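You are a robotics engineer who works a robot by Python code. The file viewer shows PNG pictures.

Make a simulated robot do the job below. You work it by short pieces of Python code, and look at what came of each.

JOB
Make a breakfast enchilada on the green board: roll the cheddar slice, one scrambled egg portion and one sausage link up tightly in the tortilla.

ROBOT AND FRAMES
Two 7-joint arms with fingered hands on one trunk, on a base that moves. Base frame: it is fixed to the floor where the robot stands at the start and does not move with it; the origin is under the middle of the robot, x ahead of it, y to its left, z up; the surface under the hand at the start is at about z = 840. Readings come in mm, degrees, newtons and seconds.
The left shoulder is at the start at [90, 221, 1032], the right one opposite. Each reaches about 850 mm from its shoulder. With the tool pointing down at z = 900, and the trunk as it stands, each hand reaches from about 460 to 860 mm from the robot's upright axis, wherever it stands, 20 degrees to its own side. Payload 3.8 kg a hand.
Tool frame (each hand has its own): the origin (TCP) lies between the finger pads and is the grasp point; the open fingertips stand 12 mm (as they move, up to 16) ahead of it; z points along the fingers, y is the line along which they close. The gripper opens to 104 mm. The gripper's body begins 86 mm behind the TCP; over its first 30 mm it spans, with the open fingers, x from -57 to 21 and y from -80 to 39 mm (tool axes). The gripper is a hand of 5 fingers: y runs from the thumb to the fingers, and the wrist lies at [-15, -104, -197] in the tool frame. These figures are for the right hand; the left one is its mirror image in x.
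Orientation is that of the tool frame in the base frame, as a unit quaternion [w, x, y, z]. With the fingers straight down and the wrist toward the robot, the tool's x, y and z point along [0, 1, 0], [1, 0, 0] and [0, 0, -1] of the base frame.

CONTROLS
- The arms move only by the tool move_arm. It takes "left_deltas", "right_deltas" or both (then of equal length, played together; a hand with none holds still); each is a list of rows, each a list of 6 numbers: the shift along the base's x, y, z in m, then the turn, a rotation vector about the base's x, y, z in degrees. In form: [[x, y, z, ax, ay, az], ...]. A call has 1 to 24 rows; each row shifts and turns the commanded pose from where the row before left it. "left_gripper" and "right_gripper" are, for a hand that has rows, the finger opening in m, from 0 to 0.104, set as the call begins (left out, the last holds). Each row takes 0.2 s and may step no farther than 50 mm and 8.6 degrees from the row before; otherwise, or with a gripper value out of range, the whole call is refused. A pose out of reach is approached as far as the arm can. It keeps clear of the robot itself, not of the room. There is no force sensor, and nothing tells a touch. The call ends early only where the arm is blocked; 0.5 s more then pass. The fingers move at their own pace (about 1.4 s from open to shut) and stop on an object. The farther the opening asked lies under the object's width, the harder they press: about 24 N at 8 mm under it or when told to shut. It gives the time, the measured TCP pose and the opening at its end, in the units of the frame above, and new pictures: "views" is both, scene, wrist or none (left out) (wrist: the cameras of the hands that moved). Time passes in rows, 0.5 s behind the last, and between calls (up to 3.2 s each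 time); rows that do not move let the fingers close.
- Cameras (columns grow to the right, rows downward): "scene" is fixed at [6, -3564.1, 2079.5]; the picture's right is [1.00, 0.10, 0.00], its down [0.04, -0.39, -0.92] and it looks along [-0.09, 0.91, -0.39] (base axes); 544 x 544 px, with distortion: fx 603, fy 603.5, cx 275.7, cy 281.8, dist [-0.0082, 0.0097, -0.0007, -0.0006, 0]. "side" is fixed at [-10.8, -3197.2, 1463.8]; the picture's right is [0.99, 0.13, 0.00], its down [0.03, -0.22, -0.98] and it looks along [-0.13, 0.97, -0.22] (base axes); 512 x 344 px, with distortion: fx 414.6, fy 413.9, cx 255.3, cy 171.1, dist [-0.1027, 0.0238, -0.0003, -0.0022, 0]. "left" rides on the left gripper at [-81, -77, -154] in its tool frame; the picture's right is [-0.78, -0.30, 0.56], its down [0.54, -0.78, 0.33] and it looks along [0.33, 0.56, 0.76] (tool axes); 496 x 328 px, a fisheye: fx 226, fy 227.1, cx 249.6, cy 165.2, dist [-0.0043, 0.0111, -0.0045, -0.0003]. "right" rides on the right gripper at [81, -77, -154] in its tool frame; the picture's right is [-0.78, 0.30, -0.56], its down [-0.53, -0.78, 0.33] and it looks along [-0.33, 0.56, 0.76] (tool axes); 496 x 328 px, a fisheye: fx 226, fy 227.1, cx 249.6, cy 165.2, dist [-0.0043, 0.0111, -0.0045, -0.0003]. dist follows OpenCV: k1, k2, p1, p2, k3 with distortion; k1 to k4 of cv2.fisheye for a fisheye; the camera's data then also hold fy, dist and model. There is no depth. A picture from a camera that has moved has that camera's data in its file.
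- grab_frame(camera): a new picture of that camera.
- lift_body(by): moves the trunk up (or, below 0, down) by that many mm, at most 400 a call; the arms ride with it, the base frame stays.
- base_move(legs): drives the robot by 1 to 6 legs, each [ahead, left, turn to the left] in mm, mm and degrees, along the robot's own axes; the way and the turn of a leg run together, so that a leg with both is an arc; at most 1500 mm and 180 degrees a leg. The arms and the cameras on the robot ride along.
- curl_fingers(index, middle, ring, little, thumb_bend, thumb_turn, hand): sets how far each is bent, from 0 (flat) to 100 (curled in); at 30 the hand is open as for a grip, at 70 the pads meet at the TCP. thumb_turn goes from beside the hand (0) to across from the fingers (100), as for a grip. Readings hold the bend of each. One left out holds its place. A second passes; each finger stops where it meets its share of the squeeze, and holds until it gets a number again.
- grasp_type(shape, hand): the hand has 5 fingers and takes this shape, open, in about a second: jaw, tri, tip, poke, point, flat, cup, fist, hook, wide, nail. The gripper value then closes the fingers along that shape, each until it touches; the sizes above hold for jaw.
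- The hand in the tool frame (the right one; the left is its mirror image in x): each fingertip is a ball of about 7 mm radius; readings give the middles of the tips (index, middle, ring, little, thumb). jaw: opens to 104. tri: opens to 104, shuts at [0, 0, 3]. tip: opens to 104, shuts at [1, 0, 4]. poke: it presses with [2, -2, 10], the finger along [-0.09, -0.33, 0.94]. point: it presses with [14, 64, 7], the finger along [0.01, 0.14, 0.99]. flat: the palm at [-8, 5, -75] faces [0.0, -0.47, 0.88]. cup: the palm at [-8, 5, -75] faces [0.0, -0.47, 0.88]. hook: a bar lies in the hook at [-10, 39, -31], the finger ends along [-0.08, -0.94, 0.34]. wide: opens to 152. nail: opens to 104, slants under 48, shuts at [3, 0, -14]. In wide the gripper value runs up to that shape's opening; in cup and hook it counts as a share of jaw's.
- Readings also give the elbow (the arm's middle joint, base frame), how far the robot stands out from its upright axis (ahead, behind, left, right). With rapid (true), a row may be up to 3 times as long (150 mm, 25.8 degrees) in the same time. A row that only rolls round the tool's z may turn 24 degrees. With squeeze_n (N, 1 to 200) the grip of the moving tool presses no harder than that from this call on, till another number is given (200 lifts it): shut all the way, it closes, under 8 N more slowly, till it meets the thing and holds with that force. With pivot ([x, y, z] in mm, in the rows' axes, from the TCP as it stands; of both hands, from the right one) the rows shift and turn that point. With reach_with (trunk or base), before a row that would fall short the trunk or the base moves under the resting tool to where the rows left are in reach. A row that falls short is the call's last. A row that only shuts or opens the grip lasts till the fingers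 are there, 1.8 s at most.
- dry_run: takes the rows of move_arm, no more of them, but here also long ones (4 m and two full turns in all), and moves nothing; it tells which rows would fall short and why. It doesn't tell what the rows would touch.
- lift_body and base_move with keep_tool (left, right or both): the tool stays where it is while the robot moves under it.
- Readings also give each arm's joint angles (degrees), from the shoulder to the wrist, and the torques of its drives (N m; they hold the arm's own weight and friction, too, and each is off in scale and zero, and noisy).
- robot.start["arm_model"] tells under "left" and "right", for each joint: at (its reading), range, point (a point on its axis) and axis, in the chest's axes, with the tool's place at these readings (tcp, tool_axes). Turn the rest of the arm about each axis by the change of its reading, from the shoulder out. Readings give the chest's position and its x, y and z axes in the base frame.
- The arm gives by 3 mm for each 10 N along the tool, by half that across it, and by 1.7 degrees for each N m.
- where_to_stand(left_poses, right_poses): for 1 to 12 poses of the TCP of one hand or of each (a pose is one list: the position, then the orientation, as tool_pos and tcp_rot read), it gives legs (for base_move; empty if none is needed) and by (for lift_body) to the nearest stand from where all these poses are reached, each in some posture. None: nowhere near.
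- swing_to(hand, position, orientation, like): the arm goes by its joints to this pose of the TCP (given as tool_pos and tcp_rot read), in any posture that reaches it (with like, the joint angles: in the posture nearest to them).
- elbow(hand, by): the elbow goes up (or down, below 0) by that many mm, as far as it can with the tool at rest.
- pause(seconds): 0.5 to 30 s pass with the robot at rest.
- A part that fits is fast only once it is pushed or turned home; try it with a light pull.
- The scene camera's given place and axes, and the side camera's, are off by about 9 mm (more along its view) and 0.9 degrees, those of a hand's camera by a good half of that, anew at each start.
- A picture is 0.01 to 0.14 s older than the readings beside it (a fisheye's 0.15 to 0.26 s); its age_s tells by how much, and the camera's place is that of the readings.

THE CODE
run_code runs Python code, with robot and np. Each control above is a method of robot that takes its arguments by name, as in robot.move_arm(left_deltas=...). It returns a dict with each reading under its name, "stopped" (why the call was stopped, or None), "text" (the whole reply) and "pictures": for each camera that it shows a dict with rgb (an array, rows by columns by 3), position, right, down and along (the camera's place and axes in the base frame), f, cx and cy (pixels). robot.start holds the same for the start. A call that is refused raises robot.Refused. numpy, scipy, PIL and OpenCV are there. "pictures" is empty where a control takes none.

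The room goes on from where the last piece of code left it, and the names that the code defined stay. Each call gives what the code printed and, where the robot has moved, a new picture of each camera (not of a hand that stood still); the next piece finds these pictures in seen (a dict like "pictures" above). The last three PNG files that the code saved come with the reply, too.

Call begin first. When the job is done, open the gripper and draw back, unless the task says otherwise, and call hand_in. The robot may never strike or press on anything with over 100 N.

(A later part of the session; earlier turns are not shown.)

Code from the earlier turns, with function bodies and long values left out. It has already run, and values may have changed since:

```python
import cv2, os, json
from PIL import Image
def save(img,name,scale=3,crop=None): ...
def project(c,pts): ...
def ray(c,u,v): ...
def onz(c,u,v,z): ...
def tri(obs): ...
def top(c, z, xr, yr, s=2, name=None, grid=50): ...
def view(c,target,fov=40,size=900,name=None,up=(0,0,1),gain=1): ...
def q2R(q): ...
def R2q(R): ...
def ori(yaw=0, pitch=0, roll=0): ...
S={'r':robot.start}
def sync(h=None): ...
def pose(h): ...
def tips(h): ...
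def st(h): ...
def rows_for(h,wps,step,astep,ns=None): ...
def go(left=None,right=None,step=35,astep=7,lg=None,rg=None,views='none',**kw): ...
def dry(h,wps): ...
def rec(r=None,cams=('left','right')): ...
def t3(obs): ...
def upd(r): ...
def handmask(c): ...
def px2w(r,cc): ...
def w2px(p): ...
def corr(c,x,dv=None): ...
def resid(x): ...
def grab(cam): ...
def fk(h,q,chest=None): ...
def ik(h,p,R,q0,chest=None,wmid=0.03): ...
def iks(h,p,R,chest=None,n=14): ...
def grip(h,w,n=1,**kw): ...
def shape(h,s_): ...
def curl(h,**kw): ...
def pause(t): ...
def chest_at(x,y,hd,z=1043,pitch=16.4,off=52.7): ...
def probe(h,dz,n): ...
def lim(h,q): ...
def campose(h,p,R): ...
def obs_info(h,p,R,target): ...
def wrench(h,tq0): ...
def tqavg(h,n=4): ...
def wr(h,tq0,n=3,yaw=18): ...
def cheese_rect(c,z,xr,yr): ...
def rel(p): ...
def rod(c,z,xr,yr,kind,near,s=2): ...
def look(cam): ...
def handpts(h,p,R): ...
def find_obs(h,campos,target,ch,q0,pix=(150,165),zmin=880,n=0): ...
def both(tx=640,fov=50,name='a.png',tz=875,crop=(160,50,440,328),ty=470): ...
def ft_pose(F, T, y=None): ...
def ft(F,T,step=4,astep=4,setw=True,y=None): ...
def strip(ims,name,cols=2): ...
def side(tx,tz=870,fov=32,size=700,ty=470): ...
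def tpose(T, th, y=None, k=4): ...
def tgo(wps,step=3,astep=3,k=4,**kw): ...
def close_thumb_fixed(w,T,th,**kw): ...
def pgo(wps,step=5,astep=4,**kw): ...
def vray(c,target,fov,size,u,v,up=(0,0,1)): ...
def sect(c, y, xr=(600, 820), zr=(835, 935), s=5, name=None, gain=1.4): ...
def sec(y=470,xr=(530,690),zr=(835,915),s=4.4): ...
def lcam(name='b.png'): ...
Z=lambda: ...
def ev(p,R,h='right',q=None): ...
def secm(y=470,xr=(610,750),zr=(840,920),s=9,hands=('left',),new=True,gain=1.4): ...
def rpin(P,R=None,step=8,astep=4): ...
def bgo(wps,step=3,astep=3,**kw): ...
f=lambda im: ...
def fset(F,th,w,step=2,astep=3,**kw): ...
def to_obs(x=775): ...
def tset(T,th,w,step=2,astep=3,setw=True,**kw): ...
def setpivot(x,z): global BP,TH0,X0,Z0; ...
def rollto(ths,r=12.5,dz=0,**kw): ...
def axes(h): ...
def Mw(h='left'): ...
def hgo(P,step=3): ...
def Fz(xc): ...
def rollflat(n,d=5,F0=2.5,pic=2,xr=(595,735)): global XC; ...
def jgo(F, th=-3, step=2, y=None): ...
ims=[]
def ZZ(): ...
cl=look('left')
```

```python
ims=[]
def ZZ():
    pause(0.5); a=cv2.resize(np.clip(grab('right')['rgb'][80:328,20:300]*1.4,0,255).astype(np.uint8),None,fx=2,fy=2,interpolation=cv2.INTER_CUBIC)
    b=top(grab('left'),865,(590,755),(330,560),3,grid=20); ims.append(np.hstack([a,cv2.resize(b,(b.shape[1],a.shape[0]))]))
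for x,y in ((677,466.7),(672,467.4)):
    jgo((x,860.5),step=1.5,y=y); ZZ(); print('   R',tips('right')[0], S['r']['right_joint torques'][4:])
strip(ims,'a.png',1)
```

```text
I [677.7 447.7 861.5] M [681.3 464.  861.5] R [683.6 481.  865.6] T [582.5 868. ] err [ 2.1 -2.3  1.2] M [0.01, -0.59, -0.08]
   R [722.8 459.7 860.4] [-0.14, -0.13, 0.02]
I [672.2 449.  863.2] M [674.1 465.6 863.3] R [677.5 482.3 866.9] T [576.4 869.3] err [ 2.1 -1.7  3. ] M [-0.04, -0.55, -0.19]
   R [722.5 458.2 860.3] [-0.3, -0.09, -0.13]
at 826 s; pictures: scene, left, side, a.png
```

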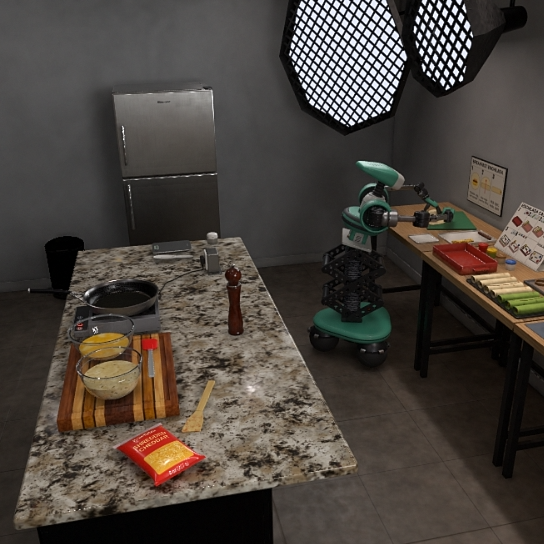

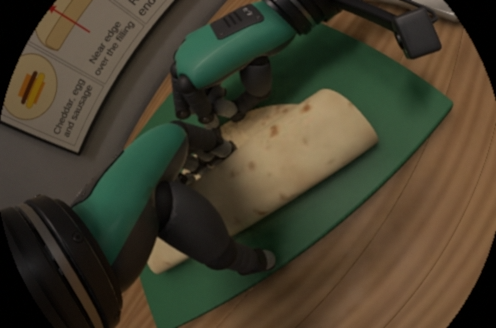

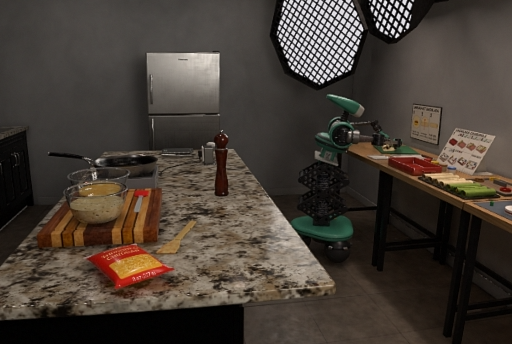

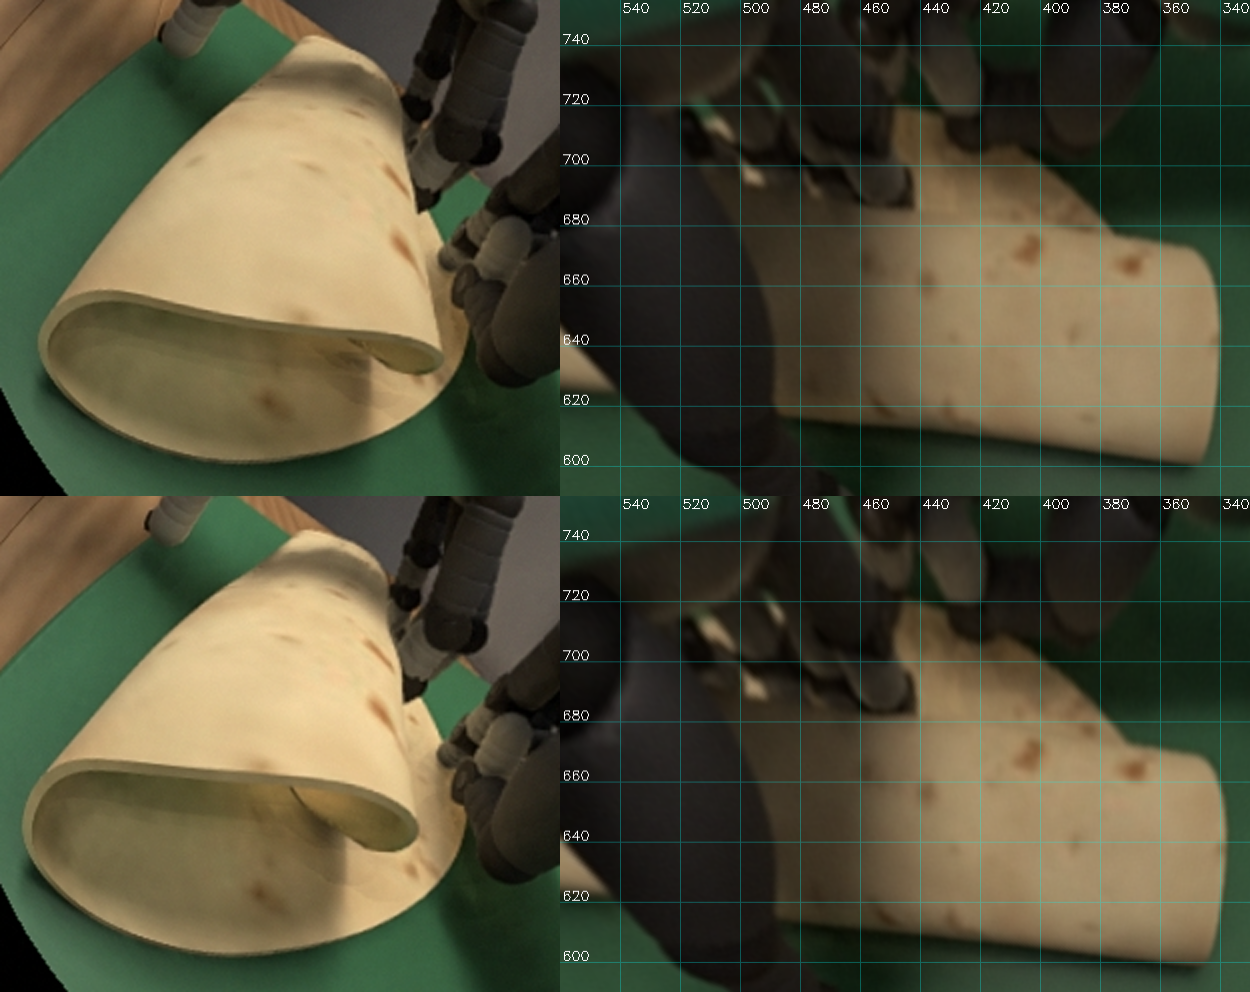

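```python
ims=[]
for x,y in ((667,468.1),(662,468.8)):
    jgo((x,860),step=1.5,y=y); ZZ(); m=Mw(); print('   R',tips('right')[0], S['r']['right_joint torques'][4:],np.round(m,2).tolist())
    if m[1]>-0.25: break
strip(ims,'a.png',1)
```

```text
I [667.4 450.5 863.4] M [669.1 467.1 863.1] R [672.7 483.8 867.1] T [571.6 869.5] err [ 1.8 -1.1  2.2] M [0.07, -0.57, -0.04]
   R [722.2 458.2 860.2] [-0.13, -0.39, -0.08] [0.01, -0.74, -0.05]
I [662.5 450.8 860.8] M [663.4 468.1 862. ] R [667.4 484.3 865.6] T [566.3 867.9] err [ 1.8 -0.9  1.7] M [0.03, -0.54, -0.07]
   R [724.  459.7 860.1] [0.04, -0.51, -0.13] [0.01, -0.62, -0.07]
at 830 s; pictures: scene, left, side, a.png
```

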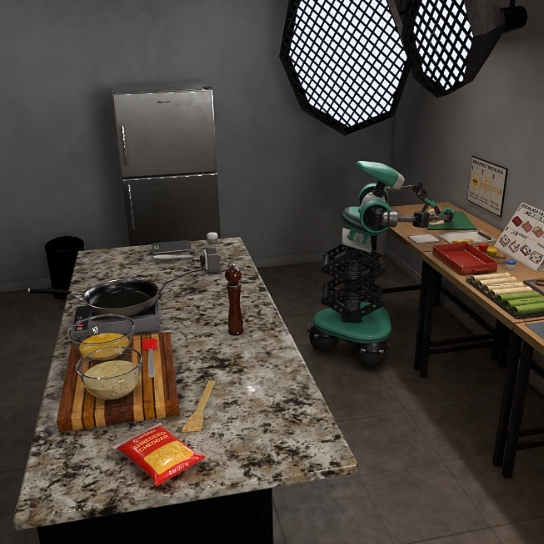

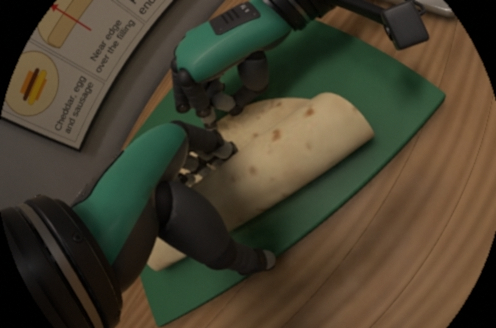

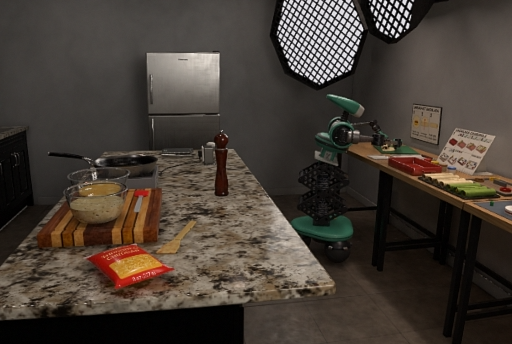

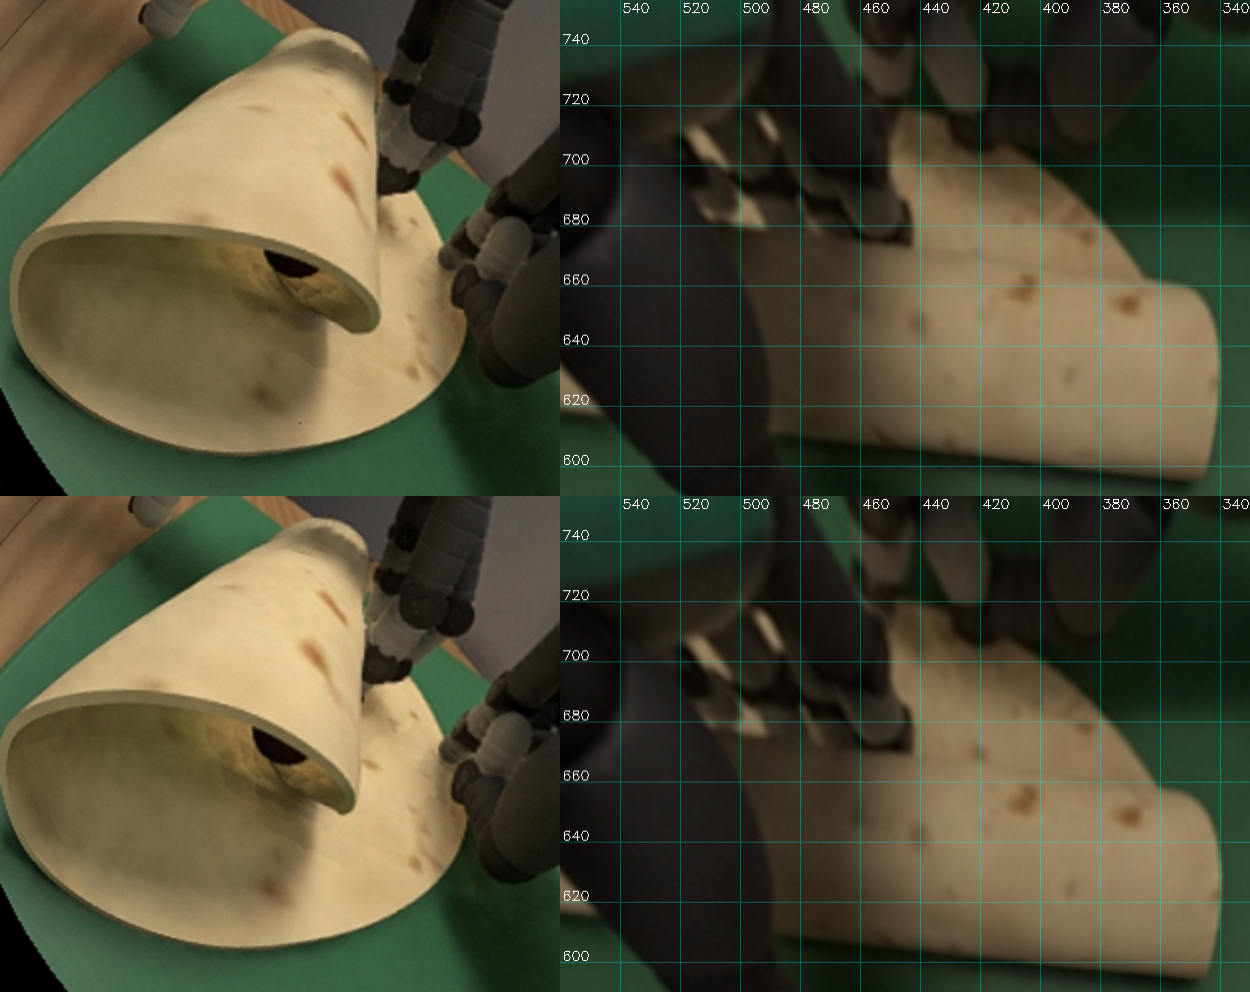

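```python
c=look('right'); print(c['position']); im=top(c,855,(590,700),(340,470),8,grid=10); Image.fromarray(np.clip(im*1.6,0,255).astype(np.uint8)).save('a.png')
Image.fromarray(secm(470,(580,700),(835,925),9,gain=1.3)).save('b.png')
```

```text
[607.7 311.3 921.2]
at 831 s; pictures: scene, side, a.png, b.png
```

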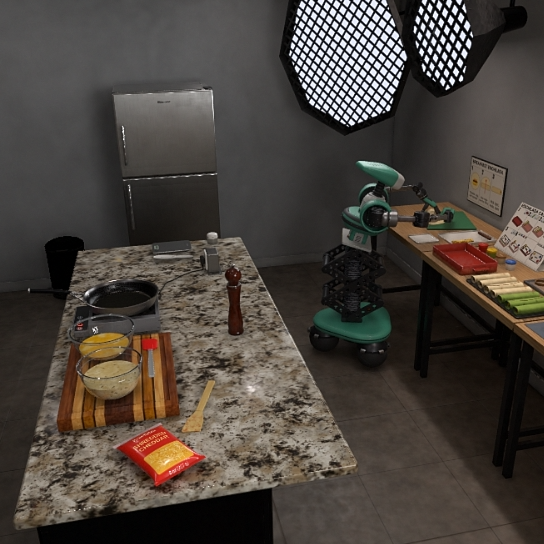

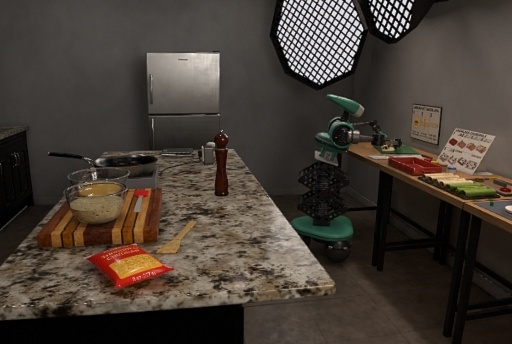

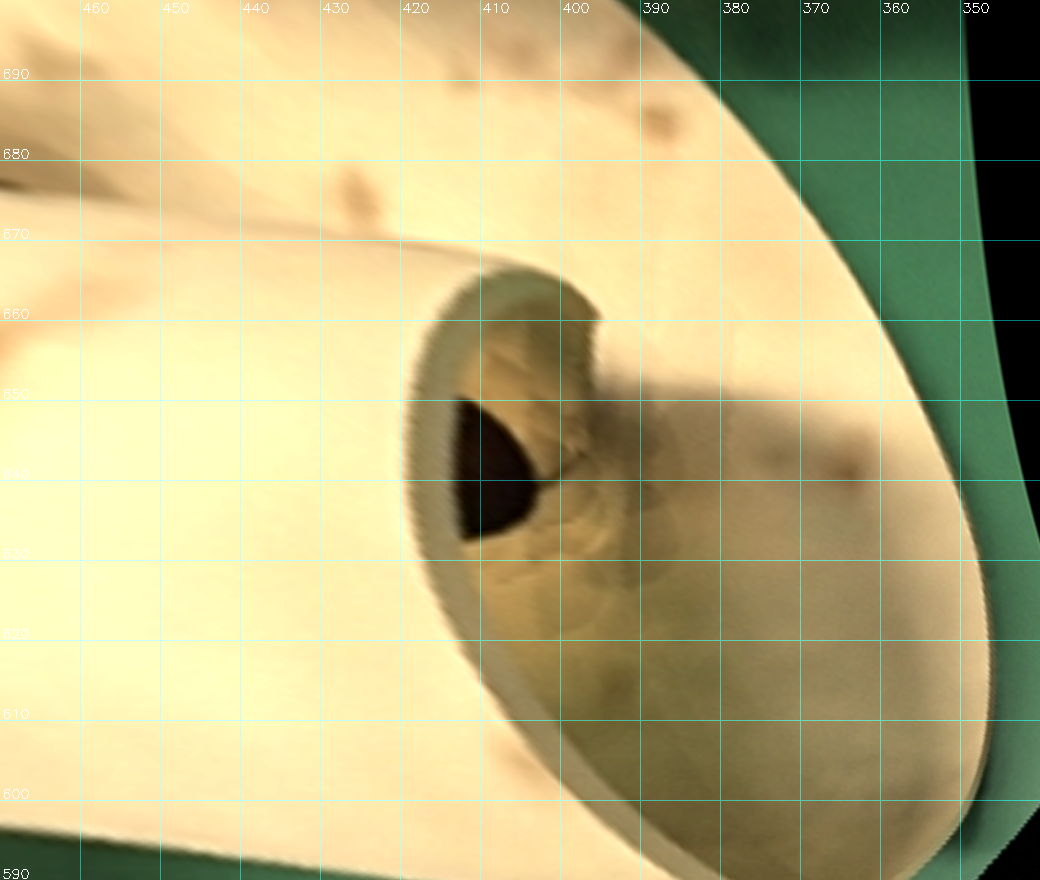

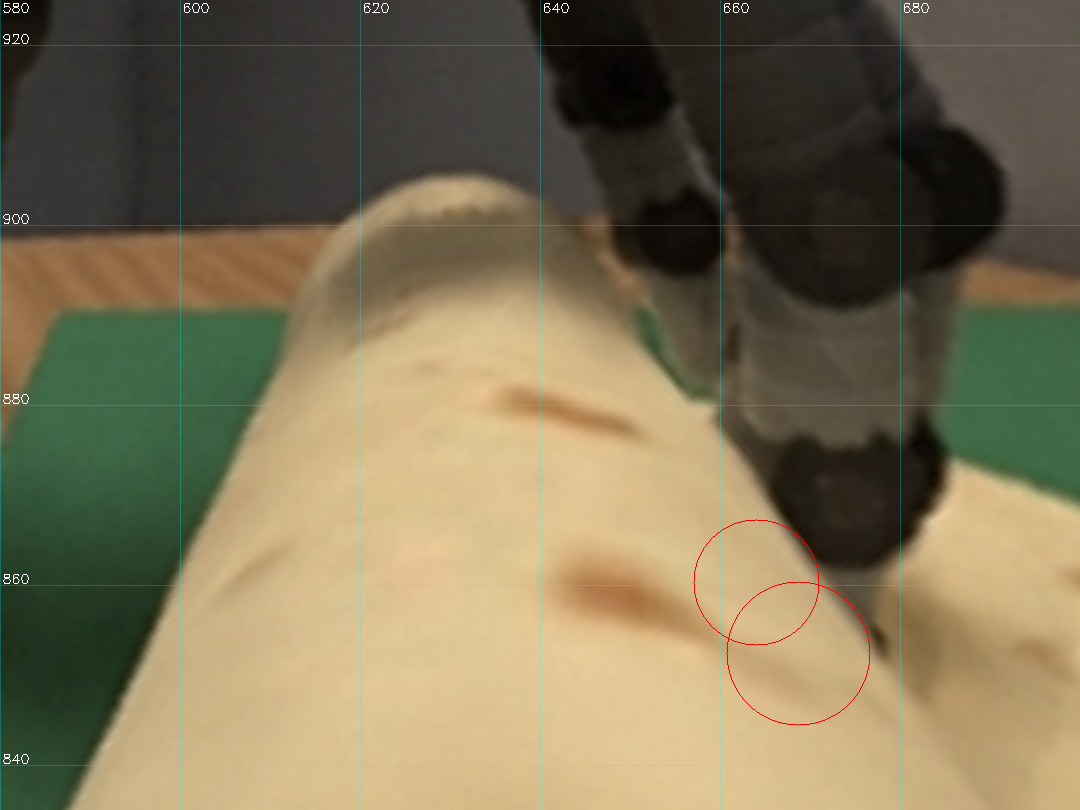

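```python
jgo((657,860),step=1.5,y=469.5)
c=look('right'); print(np.round(Mw(),2).tolist(),tips('right')[0], S['r']['right_joint torques'][4:]); im=top(c,855,(590,700),(340,470),8,grid=10); Image.fromarray(np.clip(im*1.6,0,255).astype(np.uint8)).save('a.png')
cl=look('left'); top(cl,865,(560,760),(330,620),4,'b.png',grid=20)
```

```text
I [655.5 451.  861.7] M [659.4 467.1 861.4] R [661.8 483.5 866.2] T [560.7 868.4] err [ 1.  -2.1  1.8] M [-0.03, -0.46, -0.06]
[0.01, -0.53, -0.08] [724.  460.  860.2] [0.0, -0.39, -0.13]
at 834 s; pictures: scene, left, side, a.png, b.png
```

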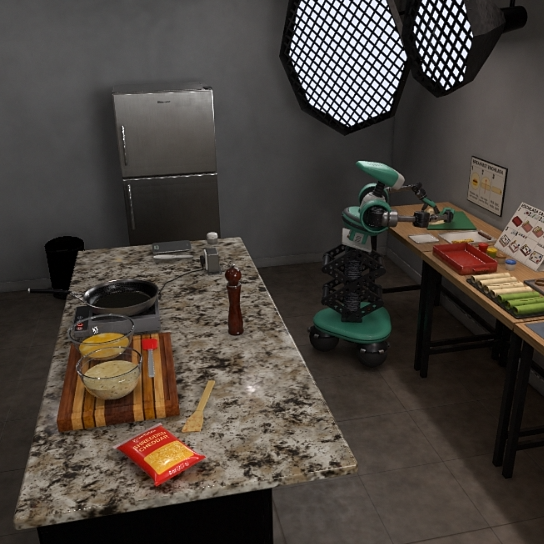

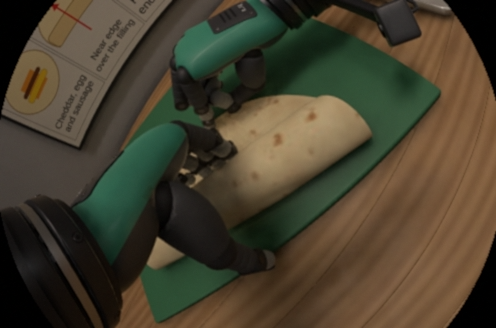

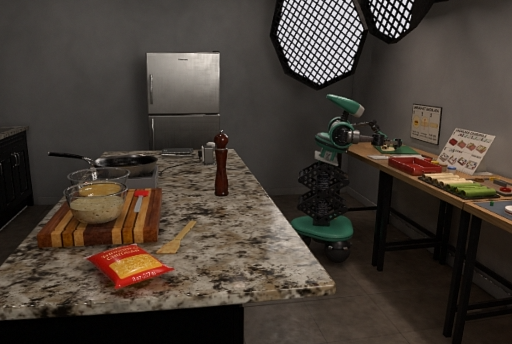

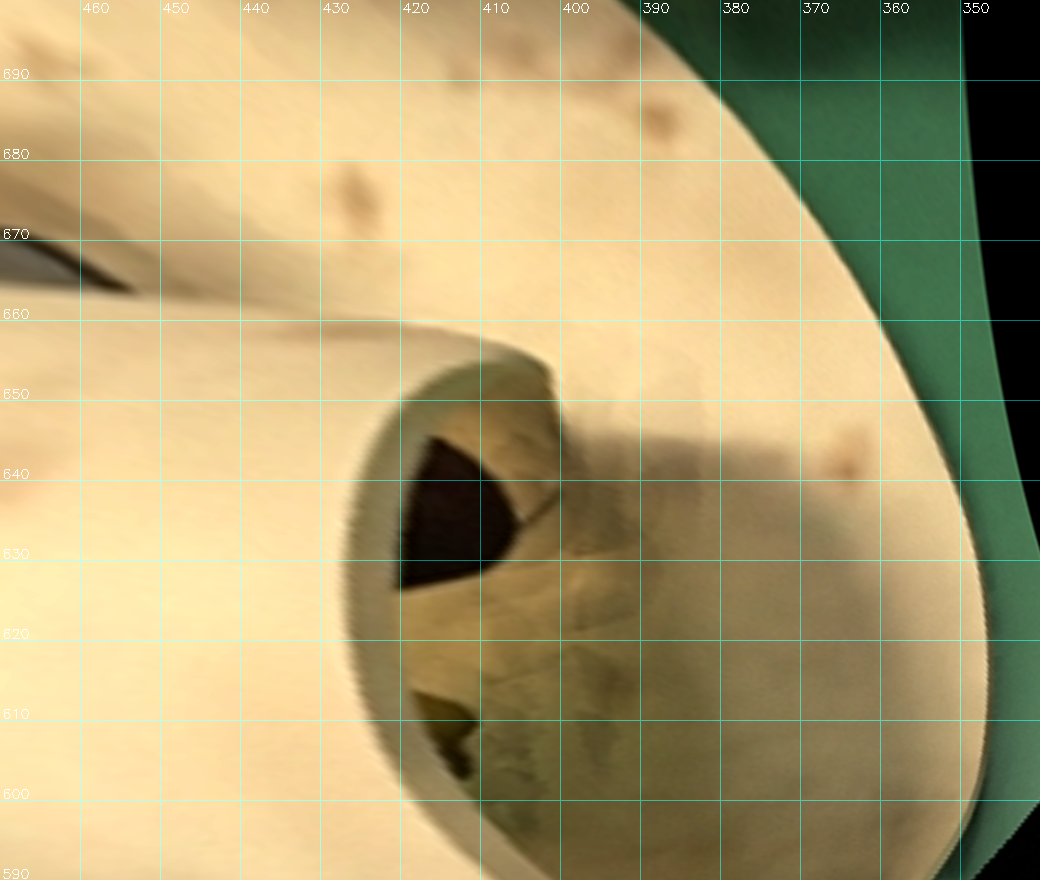

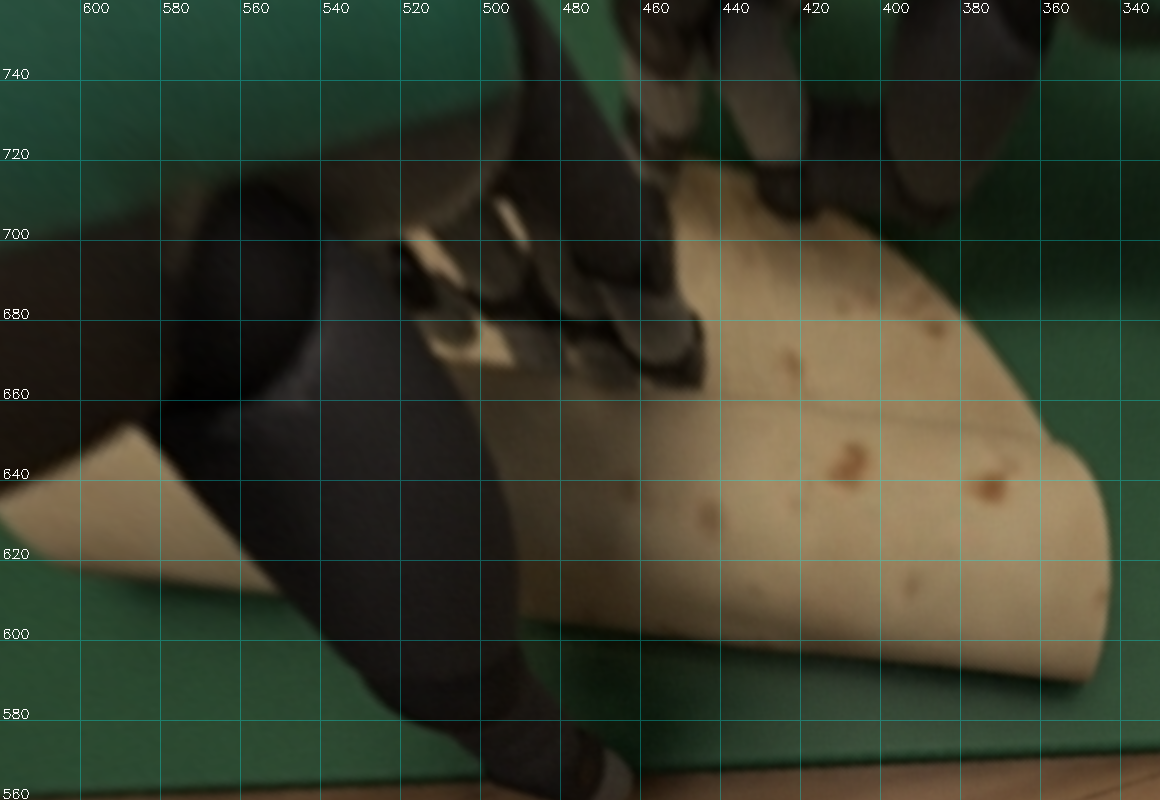

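```python
jgo((653,860),step=1.5,y=470)
c=look('right'); print(np.round(Mw(),2).tolist(),tips('right')[0], S['r']['right_joint torques'][4:]); im=top(c,855,(590,700),(340,470),8,grid=10); Image.fromarray(np.clip(im*1.6,0,255).astype(np.uint8)).save('a.png')
cl=look('left'); top(cl,865,(560,760),(330,620),4,'b.png',grid=20)
```

```text
I [652.5 450.8 861.3] M [654.5 468.2 862. ] R [658.1 484.2 865.7] T [557.  867.9] err [ 1.5 -1.6  2.1] M [0.11, -0.42, -0.06]
[0.09, -0.52, -0.04] [724.  460.  860.2] [-0.03, -0.36, -0.11]
at 836 s; pictures: scene, left, side, a.png, b.png
```

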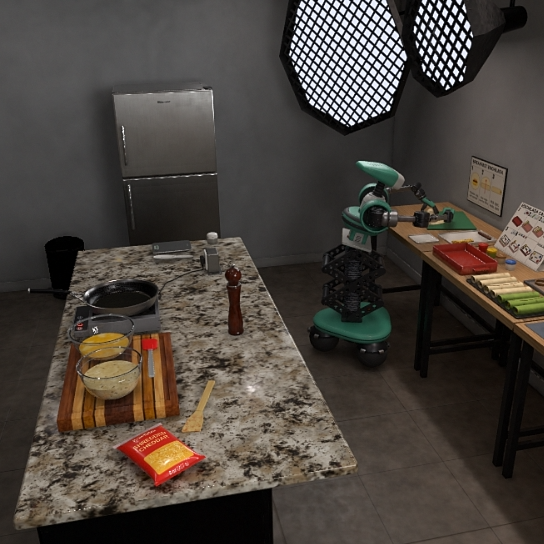

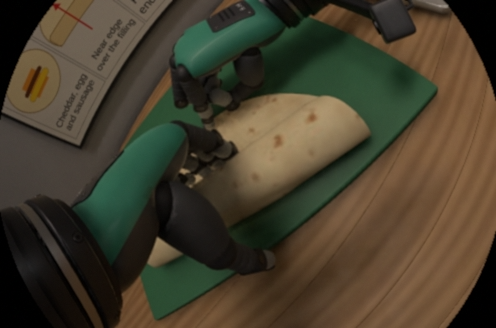

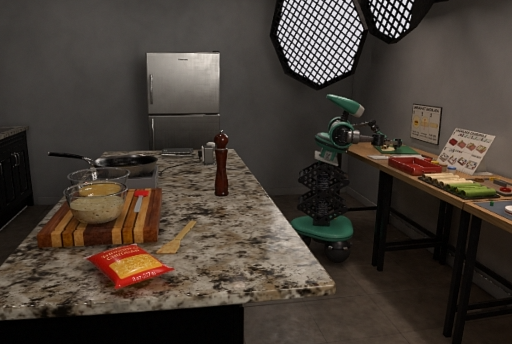

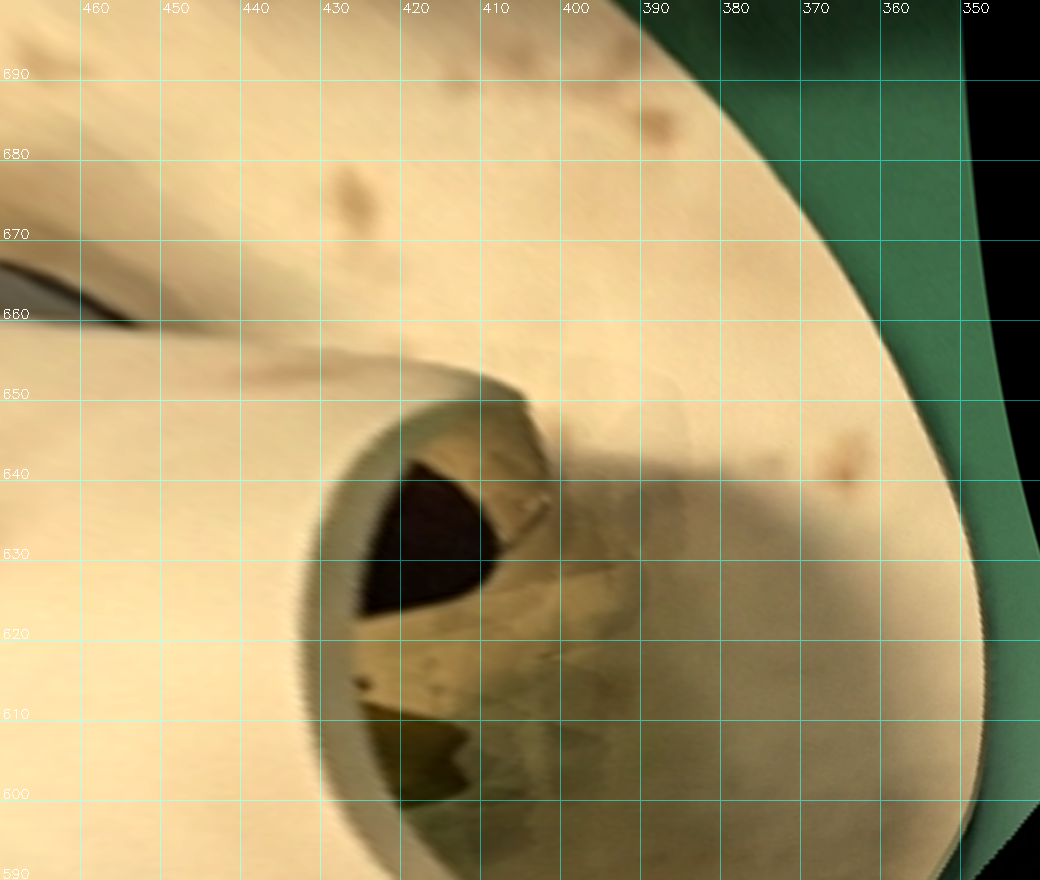

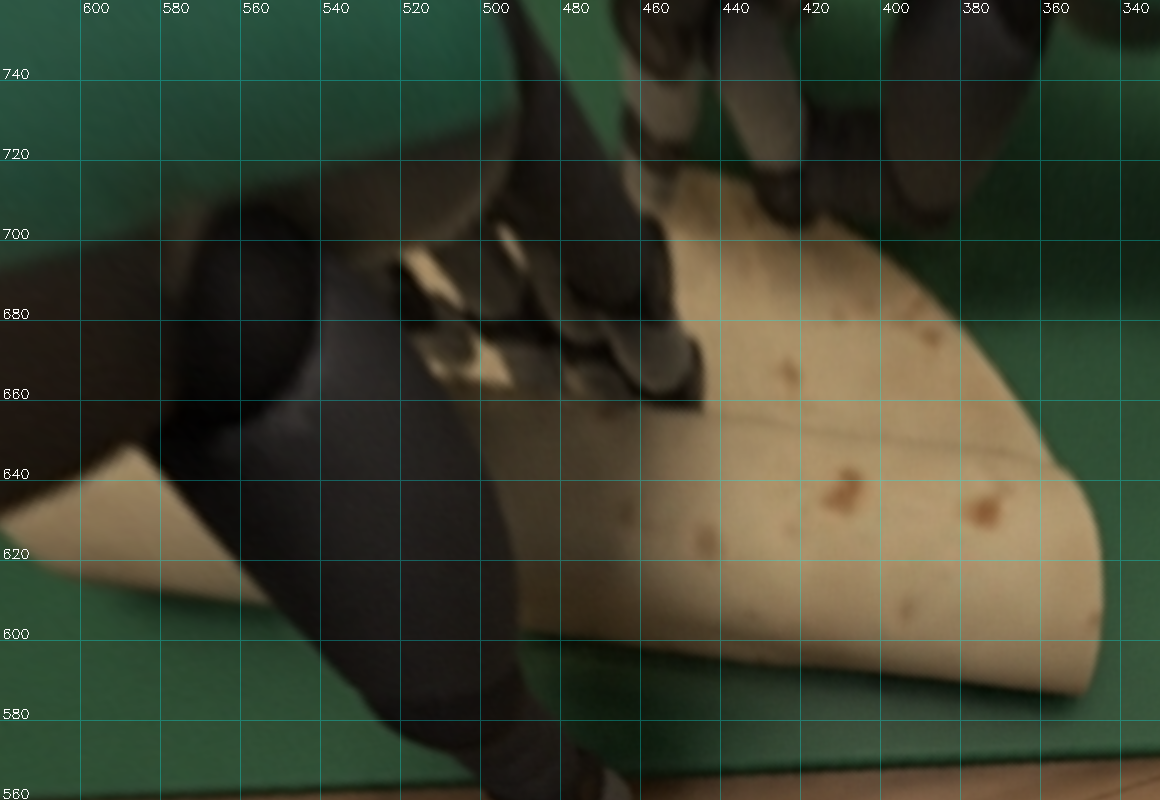

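```python
to_obs(760); print(S['r']['right_elbow'])
if S['r']['right_elbow'][2]<985: upd(robot.elbow(hand='right',by=50)); print(S['r']['right_elbow'])
ims=[]; ZZ=lambda y=410: ims.append(secm(y,(570,690),(835,915),5.8,gain=1.6))
ZZ()
jgo((658,860.5),step=1.5,y=469); ZZ()
jgo((668,863),step=2,y=468); ZZ()
jgo((680,920),step=8,y=468); ZZ()
strip(ims,'a.png'); cl=look('left'); top(cl,856,(560,760),(330,620),4,'b.png',grid=20); print(cl['position'])
```

```text
Rtip [724.  457.2 877.9] err [-0.1 -2.7 -2.8] tq [16.95, -1.5, 5.82, 0.43, 0.57, -0.11, 0.01] elb [499.1, -8.2, 1003.8]
Rtip [723.3 367.9 914.3] err [ 0.2 -1.6 -0.9] tq [18.12, -1.18, 7.21, 0.26, 0.43, -0.18, 0.04] elb [513.5, -109.6, 1036.5]
[501.7, -127.1, 957.7]
[510.1, -127.2, 998.9]
I [658.4 450.3 860.9] M [659.4 468.1 860.9] R [664.1 484.1 865.4] T [563.  867.7] err [ 2.3 -0.6  1.1] M [0.09, -0.86, 0.02]
I [666.9 447.9 864.3] M [669.7 464.7 863.8] R [672.6 481.7 868.8] T [571.5 871.1] err [ 0.9 -1.8  1.7] M [0.05, -0.9, -0.08]
I [678.6 450.7 921.6] M [681.4 467.5 921.1] R [684.3 484.5 926.1] T [583.2 928.4] err [ 1.4 -0.4  1.3] M [0.03, -0.82, -0.0]
[ 553.3  392.2 1084.8]
at 852 s; pictures: scene, right, left, side, a.png, b.png
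```

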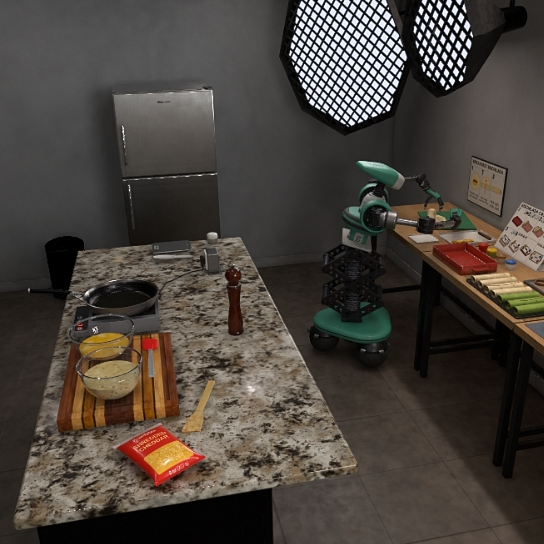

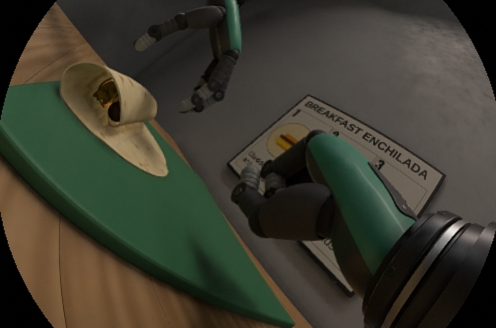

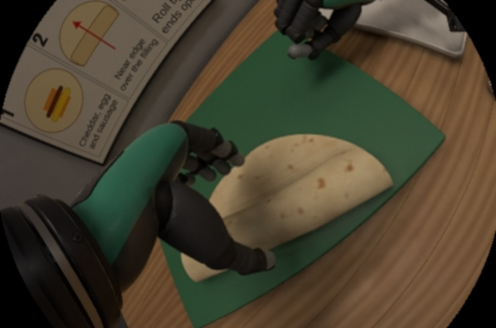

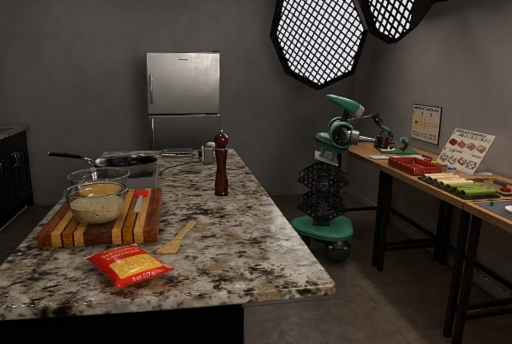

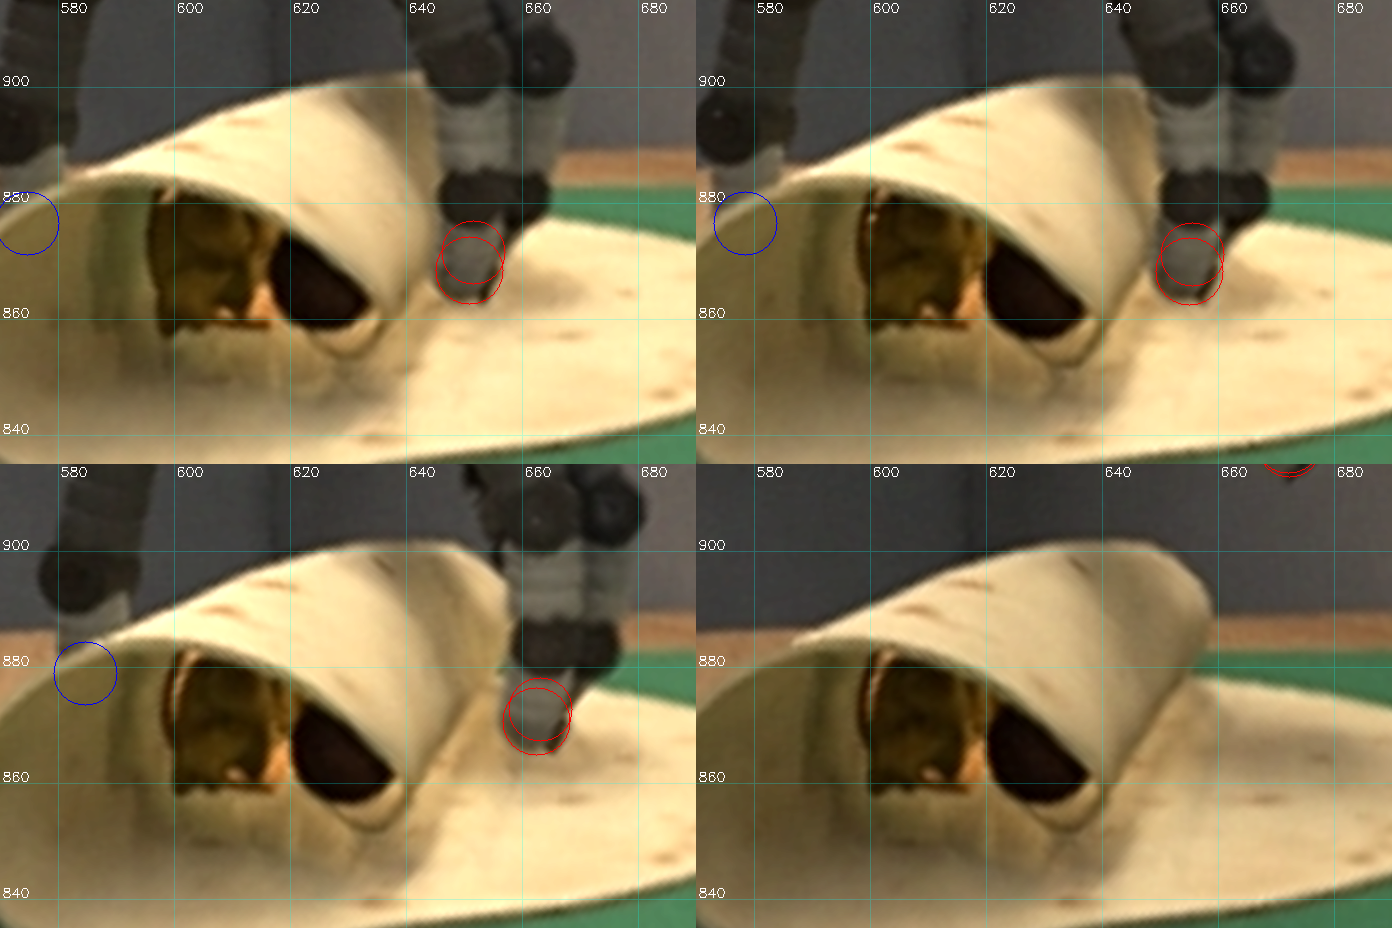

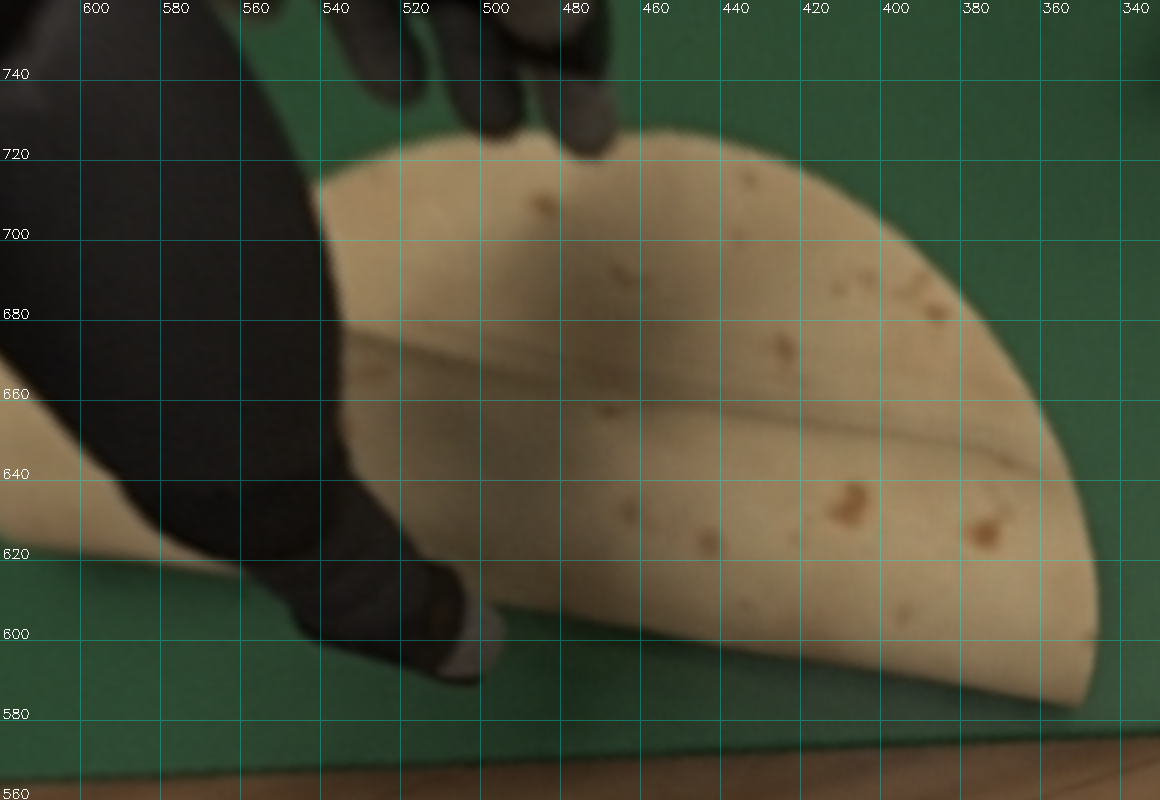

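```python
YAW=-8
r=upd(robot.base_move(legs=[[-72,0,0]],keep_tool='both')); print(r['stopped'],S['r']['robot x, y, heading'],S['r']['right_elbow'])
go(left=(np.array([590,470,915.]),ori(YAW,22)),step=15,astep=5)
shape('left','flat'); upd(robot.curl_fingers(index=0,middle=0,ring=0,little=0,thumb_bend=25,thumb_turn=0,hand='left')); pause(2)
RF=ori(YAW,33); hgo([643,469,925],step=10); pause(1); hgo([643,469,912],step=4)
ms=[]
for i in range(4): pause(0.5); ms.append(Mw())
M0=np.mean(ms,0); print(np.round(M0,2).tolist(),S['r']['left_bend']); print(tips('left'),S['r']['left_joint angles'],S['r']['left_elbow'])
XC=622.
for z in (906,903,901,899,897,895):
    hgo([643,469,z],step=2); F,d=Fz(XC); print(z,'F %.1f'%F,np.round(d,2),tips('left')[:,2])
    if F>1.3: break
Image.fromarray(secm(440,(560,700),(835,925),9,gain=1.6)).save('a.png')
```

```text
None [62.4, 123.6, -0.4] [428.5, -23.5, 991.8]
[-0.02, -1.08, 0.14] [3.0, 0.0, 0.0, 3.0, 35.0, 2.0]
[[630.4 446.6 904.9]
 [645.9 468.5 913.4]
 [639.1 491.4 908.3]
 [616.6 515.6 901.6]
 [482.6 370.  891.1]] [-21.1, 47.2, 34.8, 135.5, 47.2, -36.7, 12.2] [59.2, 571.8, 870.6]
906 F 0.2 [ 0.1  0.1 -0.1] [898.2 905.5 901.6 894.9 884.4]
903 F 0.8 [0.1 0.2 0.1] [896.  904.4 898.9 895.4 881.7]
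901 F 1.5 [ 0.1  0.4 -0.3] [895.9 904.2 896.8 894.1 879.4]
at 870 s; pictures: scene, left, side, a.png
```

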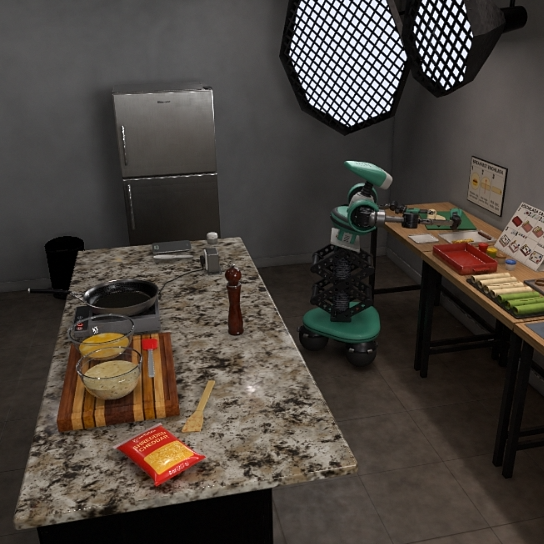

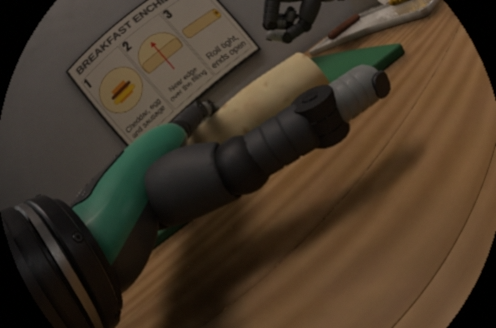

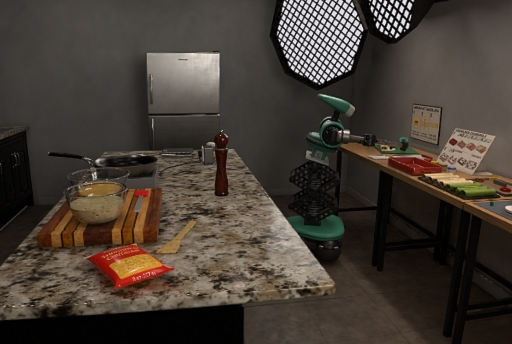

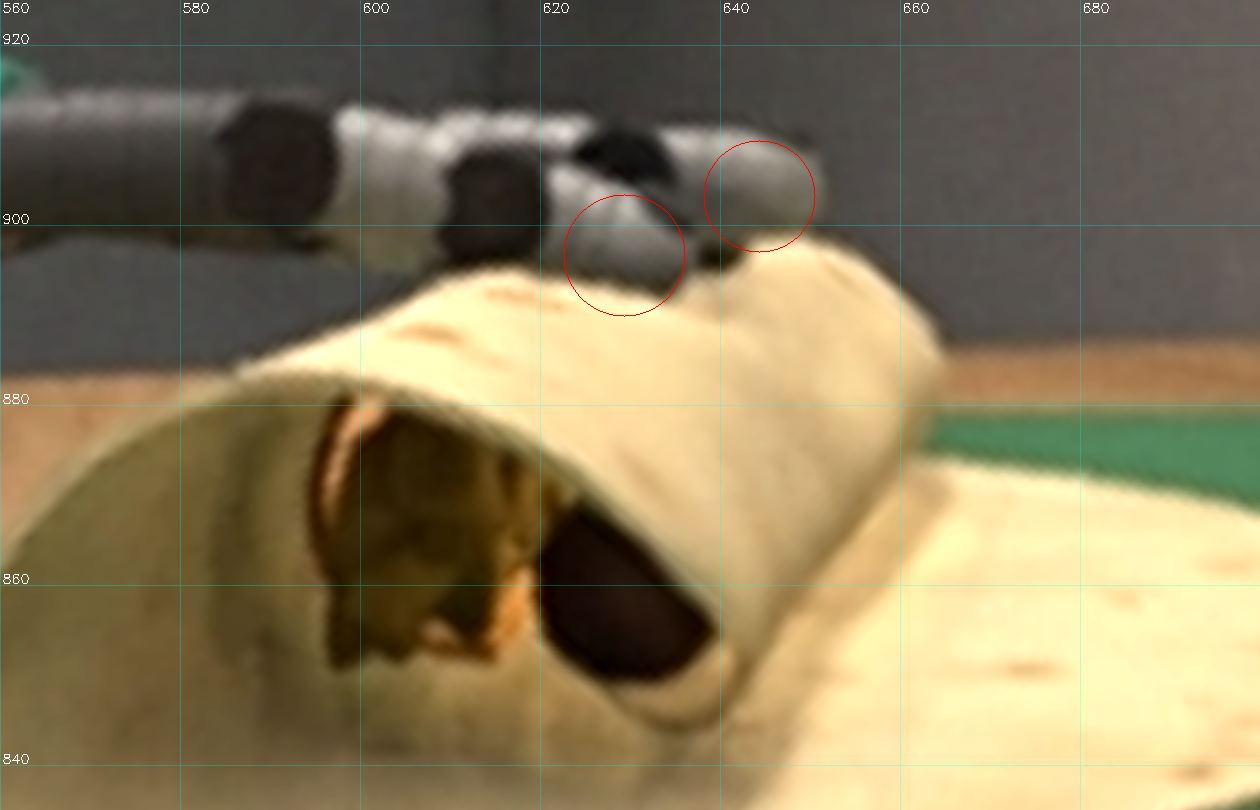

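```python
ims=[]; rollflat(6,F0=1.7,xr=(570,710)); strip(ims,'a.png'); print(S['r']['left_bend'])
```

```text
[648.  468.3 900.8] F 0.5 [ 0.   0.1 -0. ] tipz [894.7 903.5 895.5] elb [61.8, 572.5, 868.0]
[652.9 467.6 899.8] F 1.0 [ 0.1  0.2 -0.1] tipz [894.1 902.9 894.9] elb [70.9, 570.9, 867.1]
[657.9 466.9 899.2] F 1.3 [ 0.1  0.3 -0. ] tipz [895.1 899.9 895.9] elb [73.7, 576.7, 864.4]
[662.8 466.2 898.9] F 0.7 [0.  0.2 0. ] tipz [893.4 897.5 894.2] elb [77.3, 574.6, 867.1]
[667.8 465.5 898. ] F 0.3 [0.1 0.1 0.1] tipz [892.  895.3 893.2] elb [85.2, 581.1, 868.6]
[672.7 464.8 896.9] F 0.5 [ 0.   0.1 -0. ] tipz [891.1 895.2 893.1] elb [90.5, 577.7, 866.8]
[3.0, 0.0, 0.0, 0.0, 35.0, 2.0]
at 878 s; pictures: scene, left, side, a.png
```

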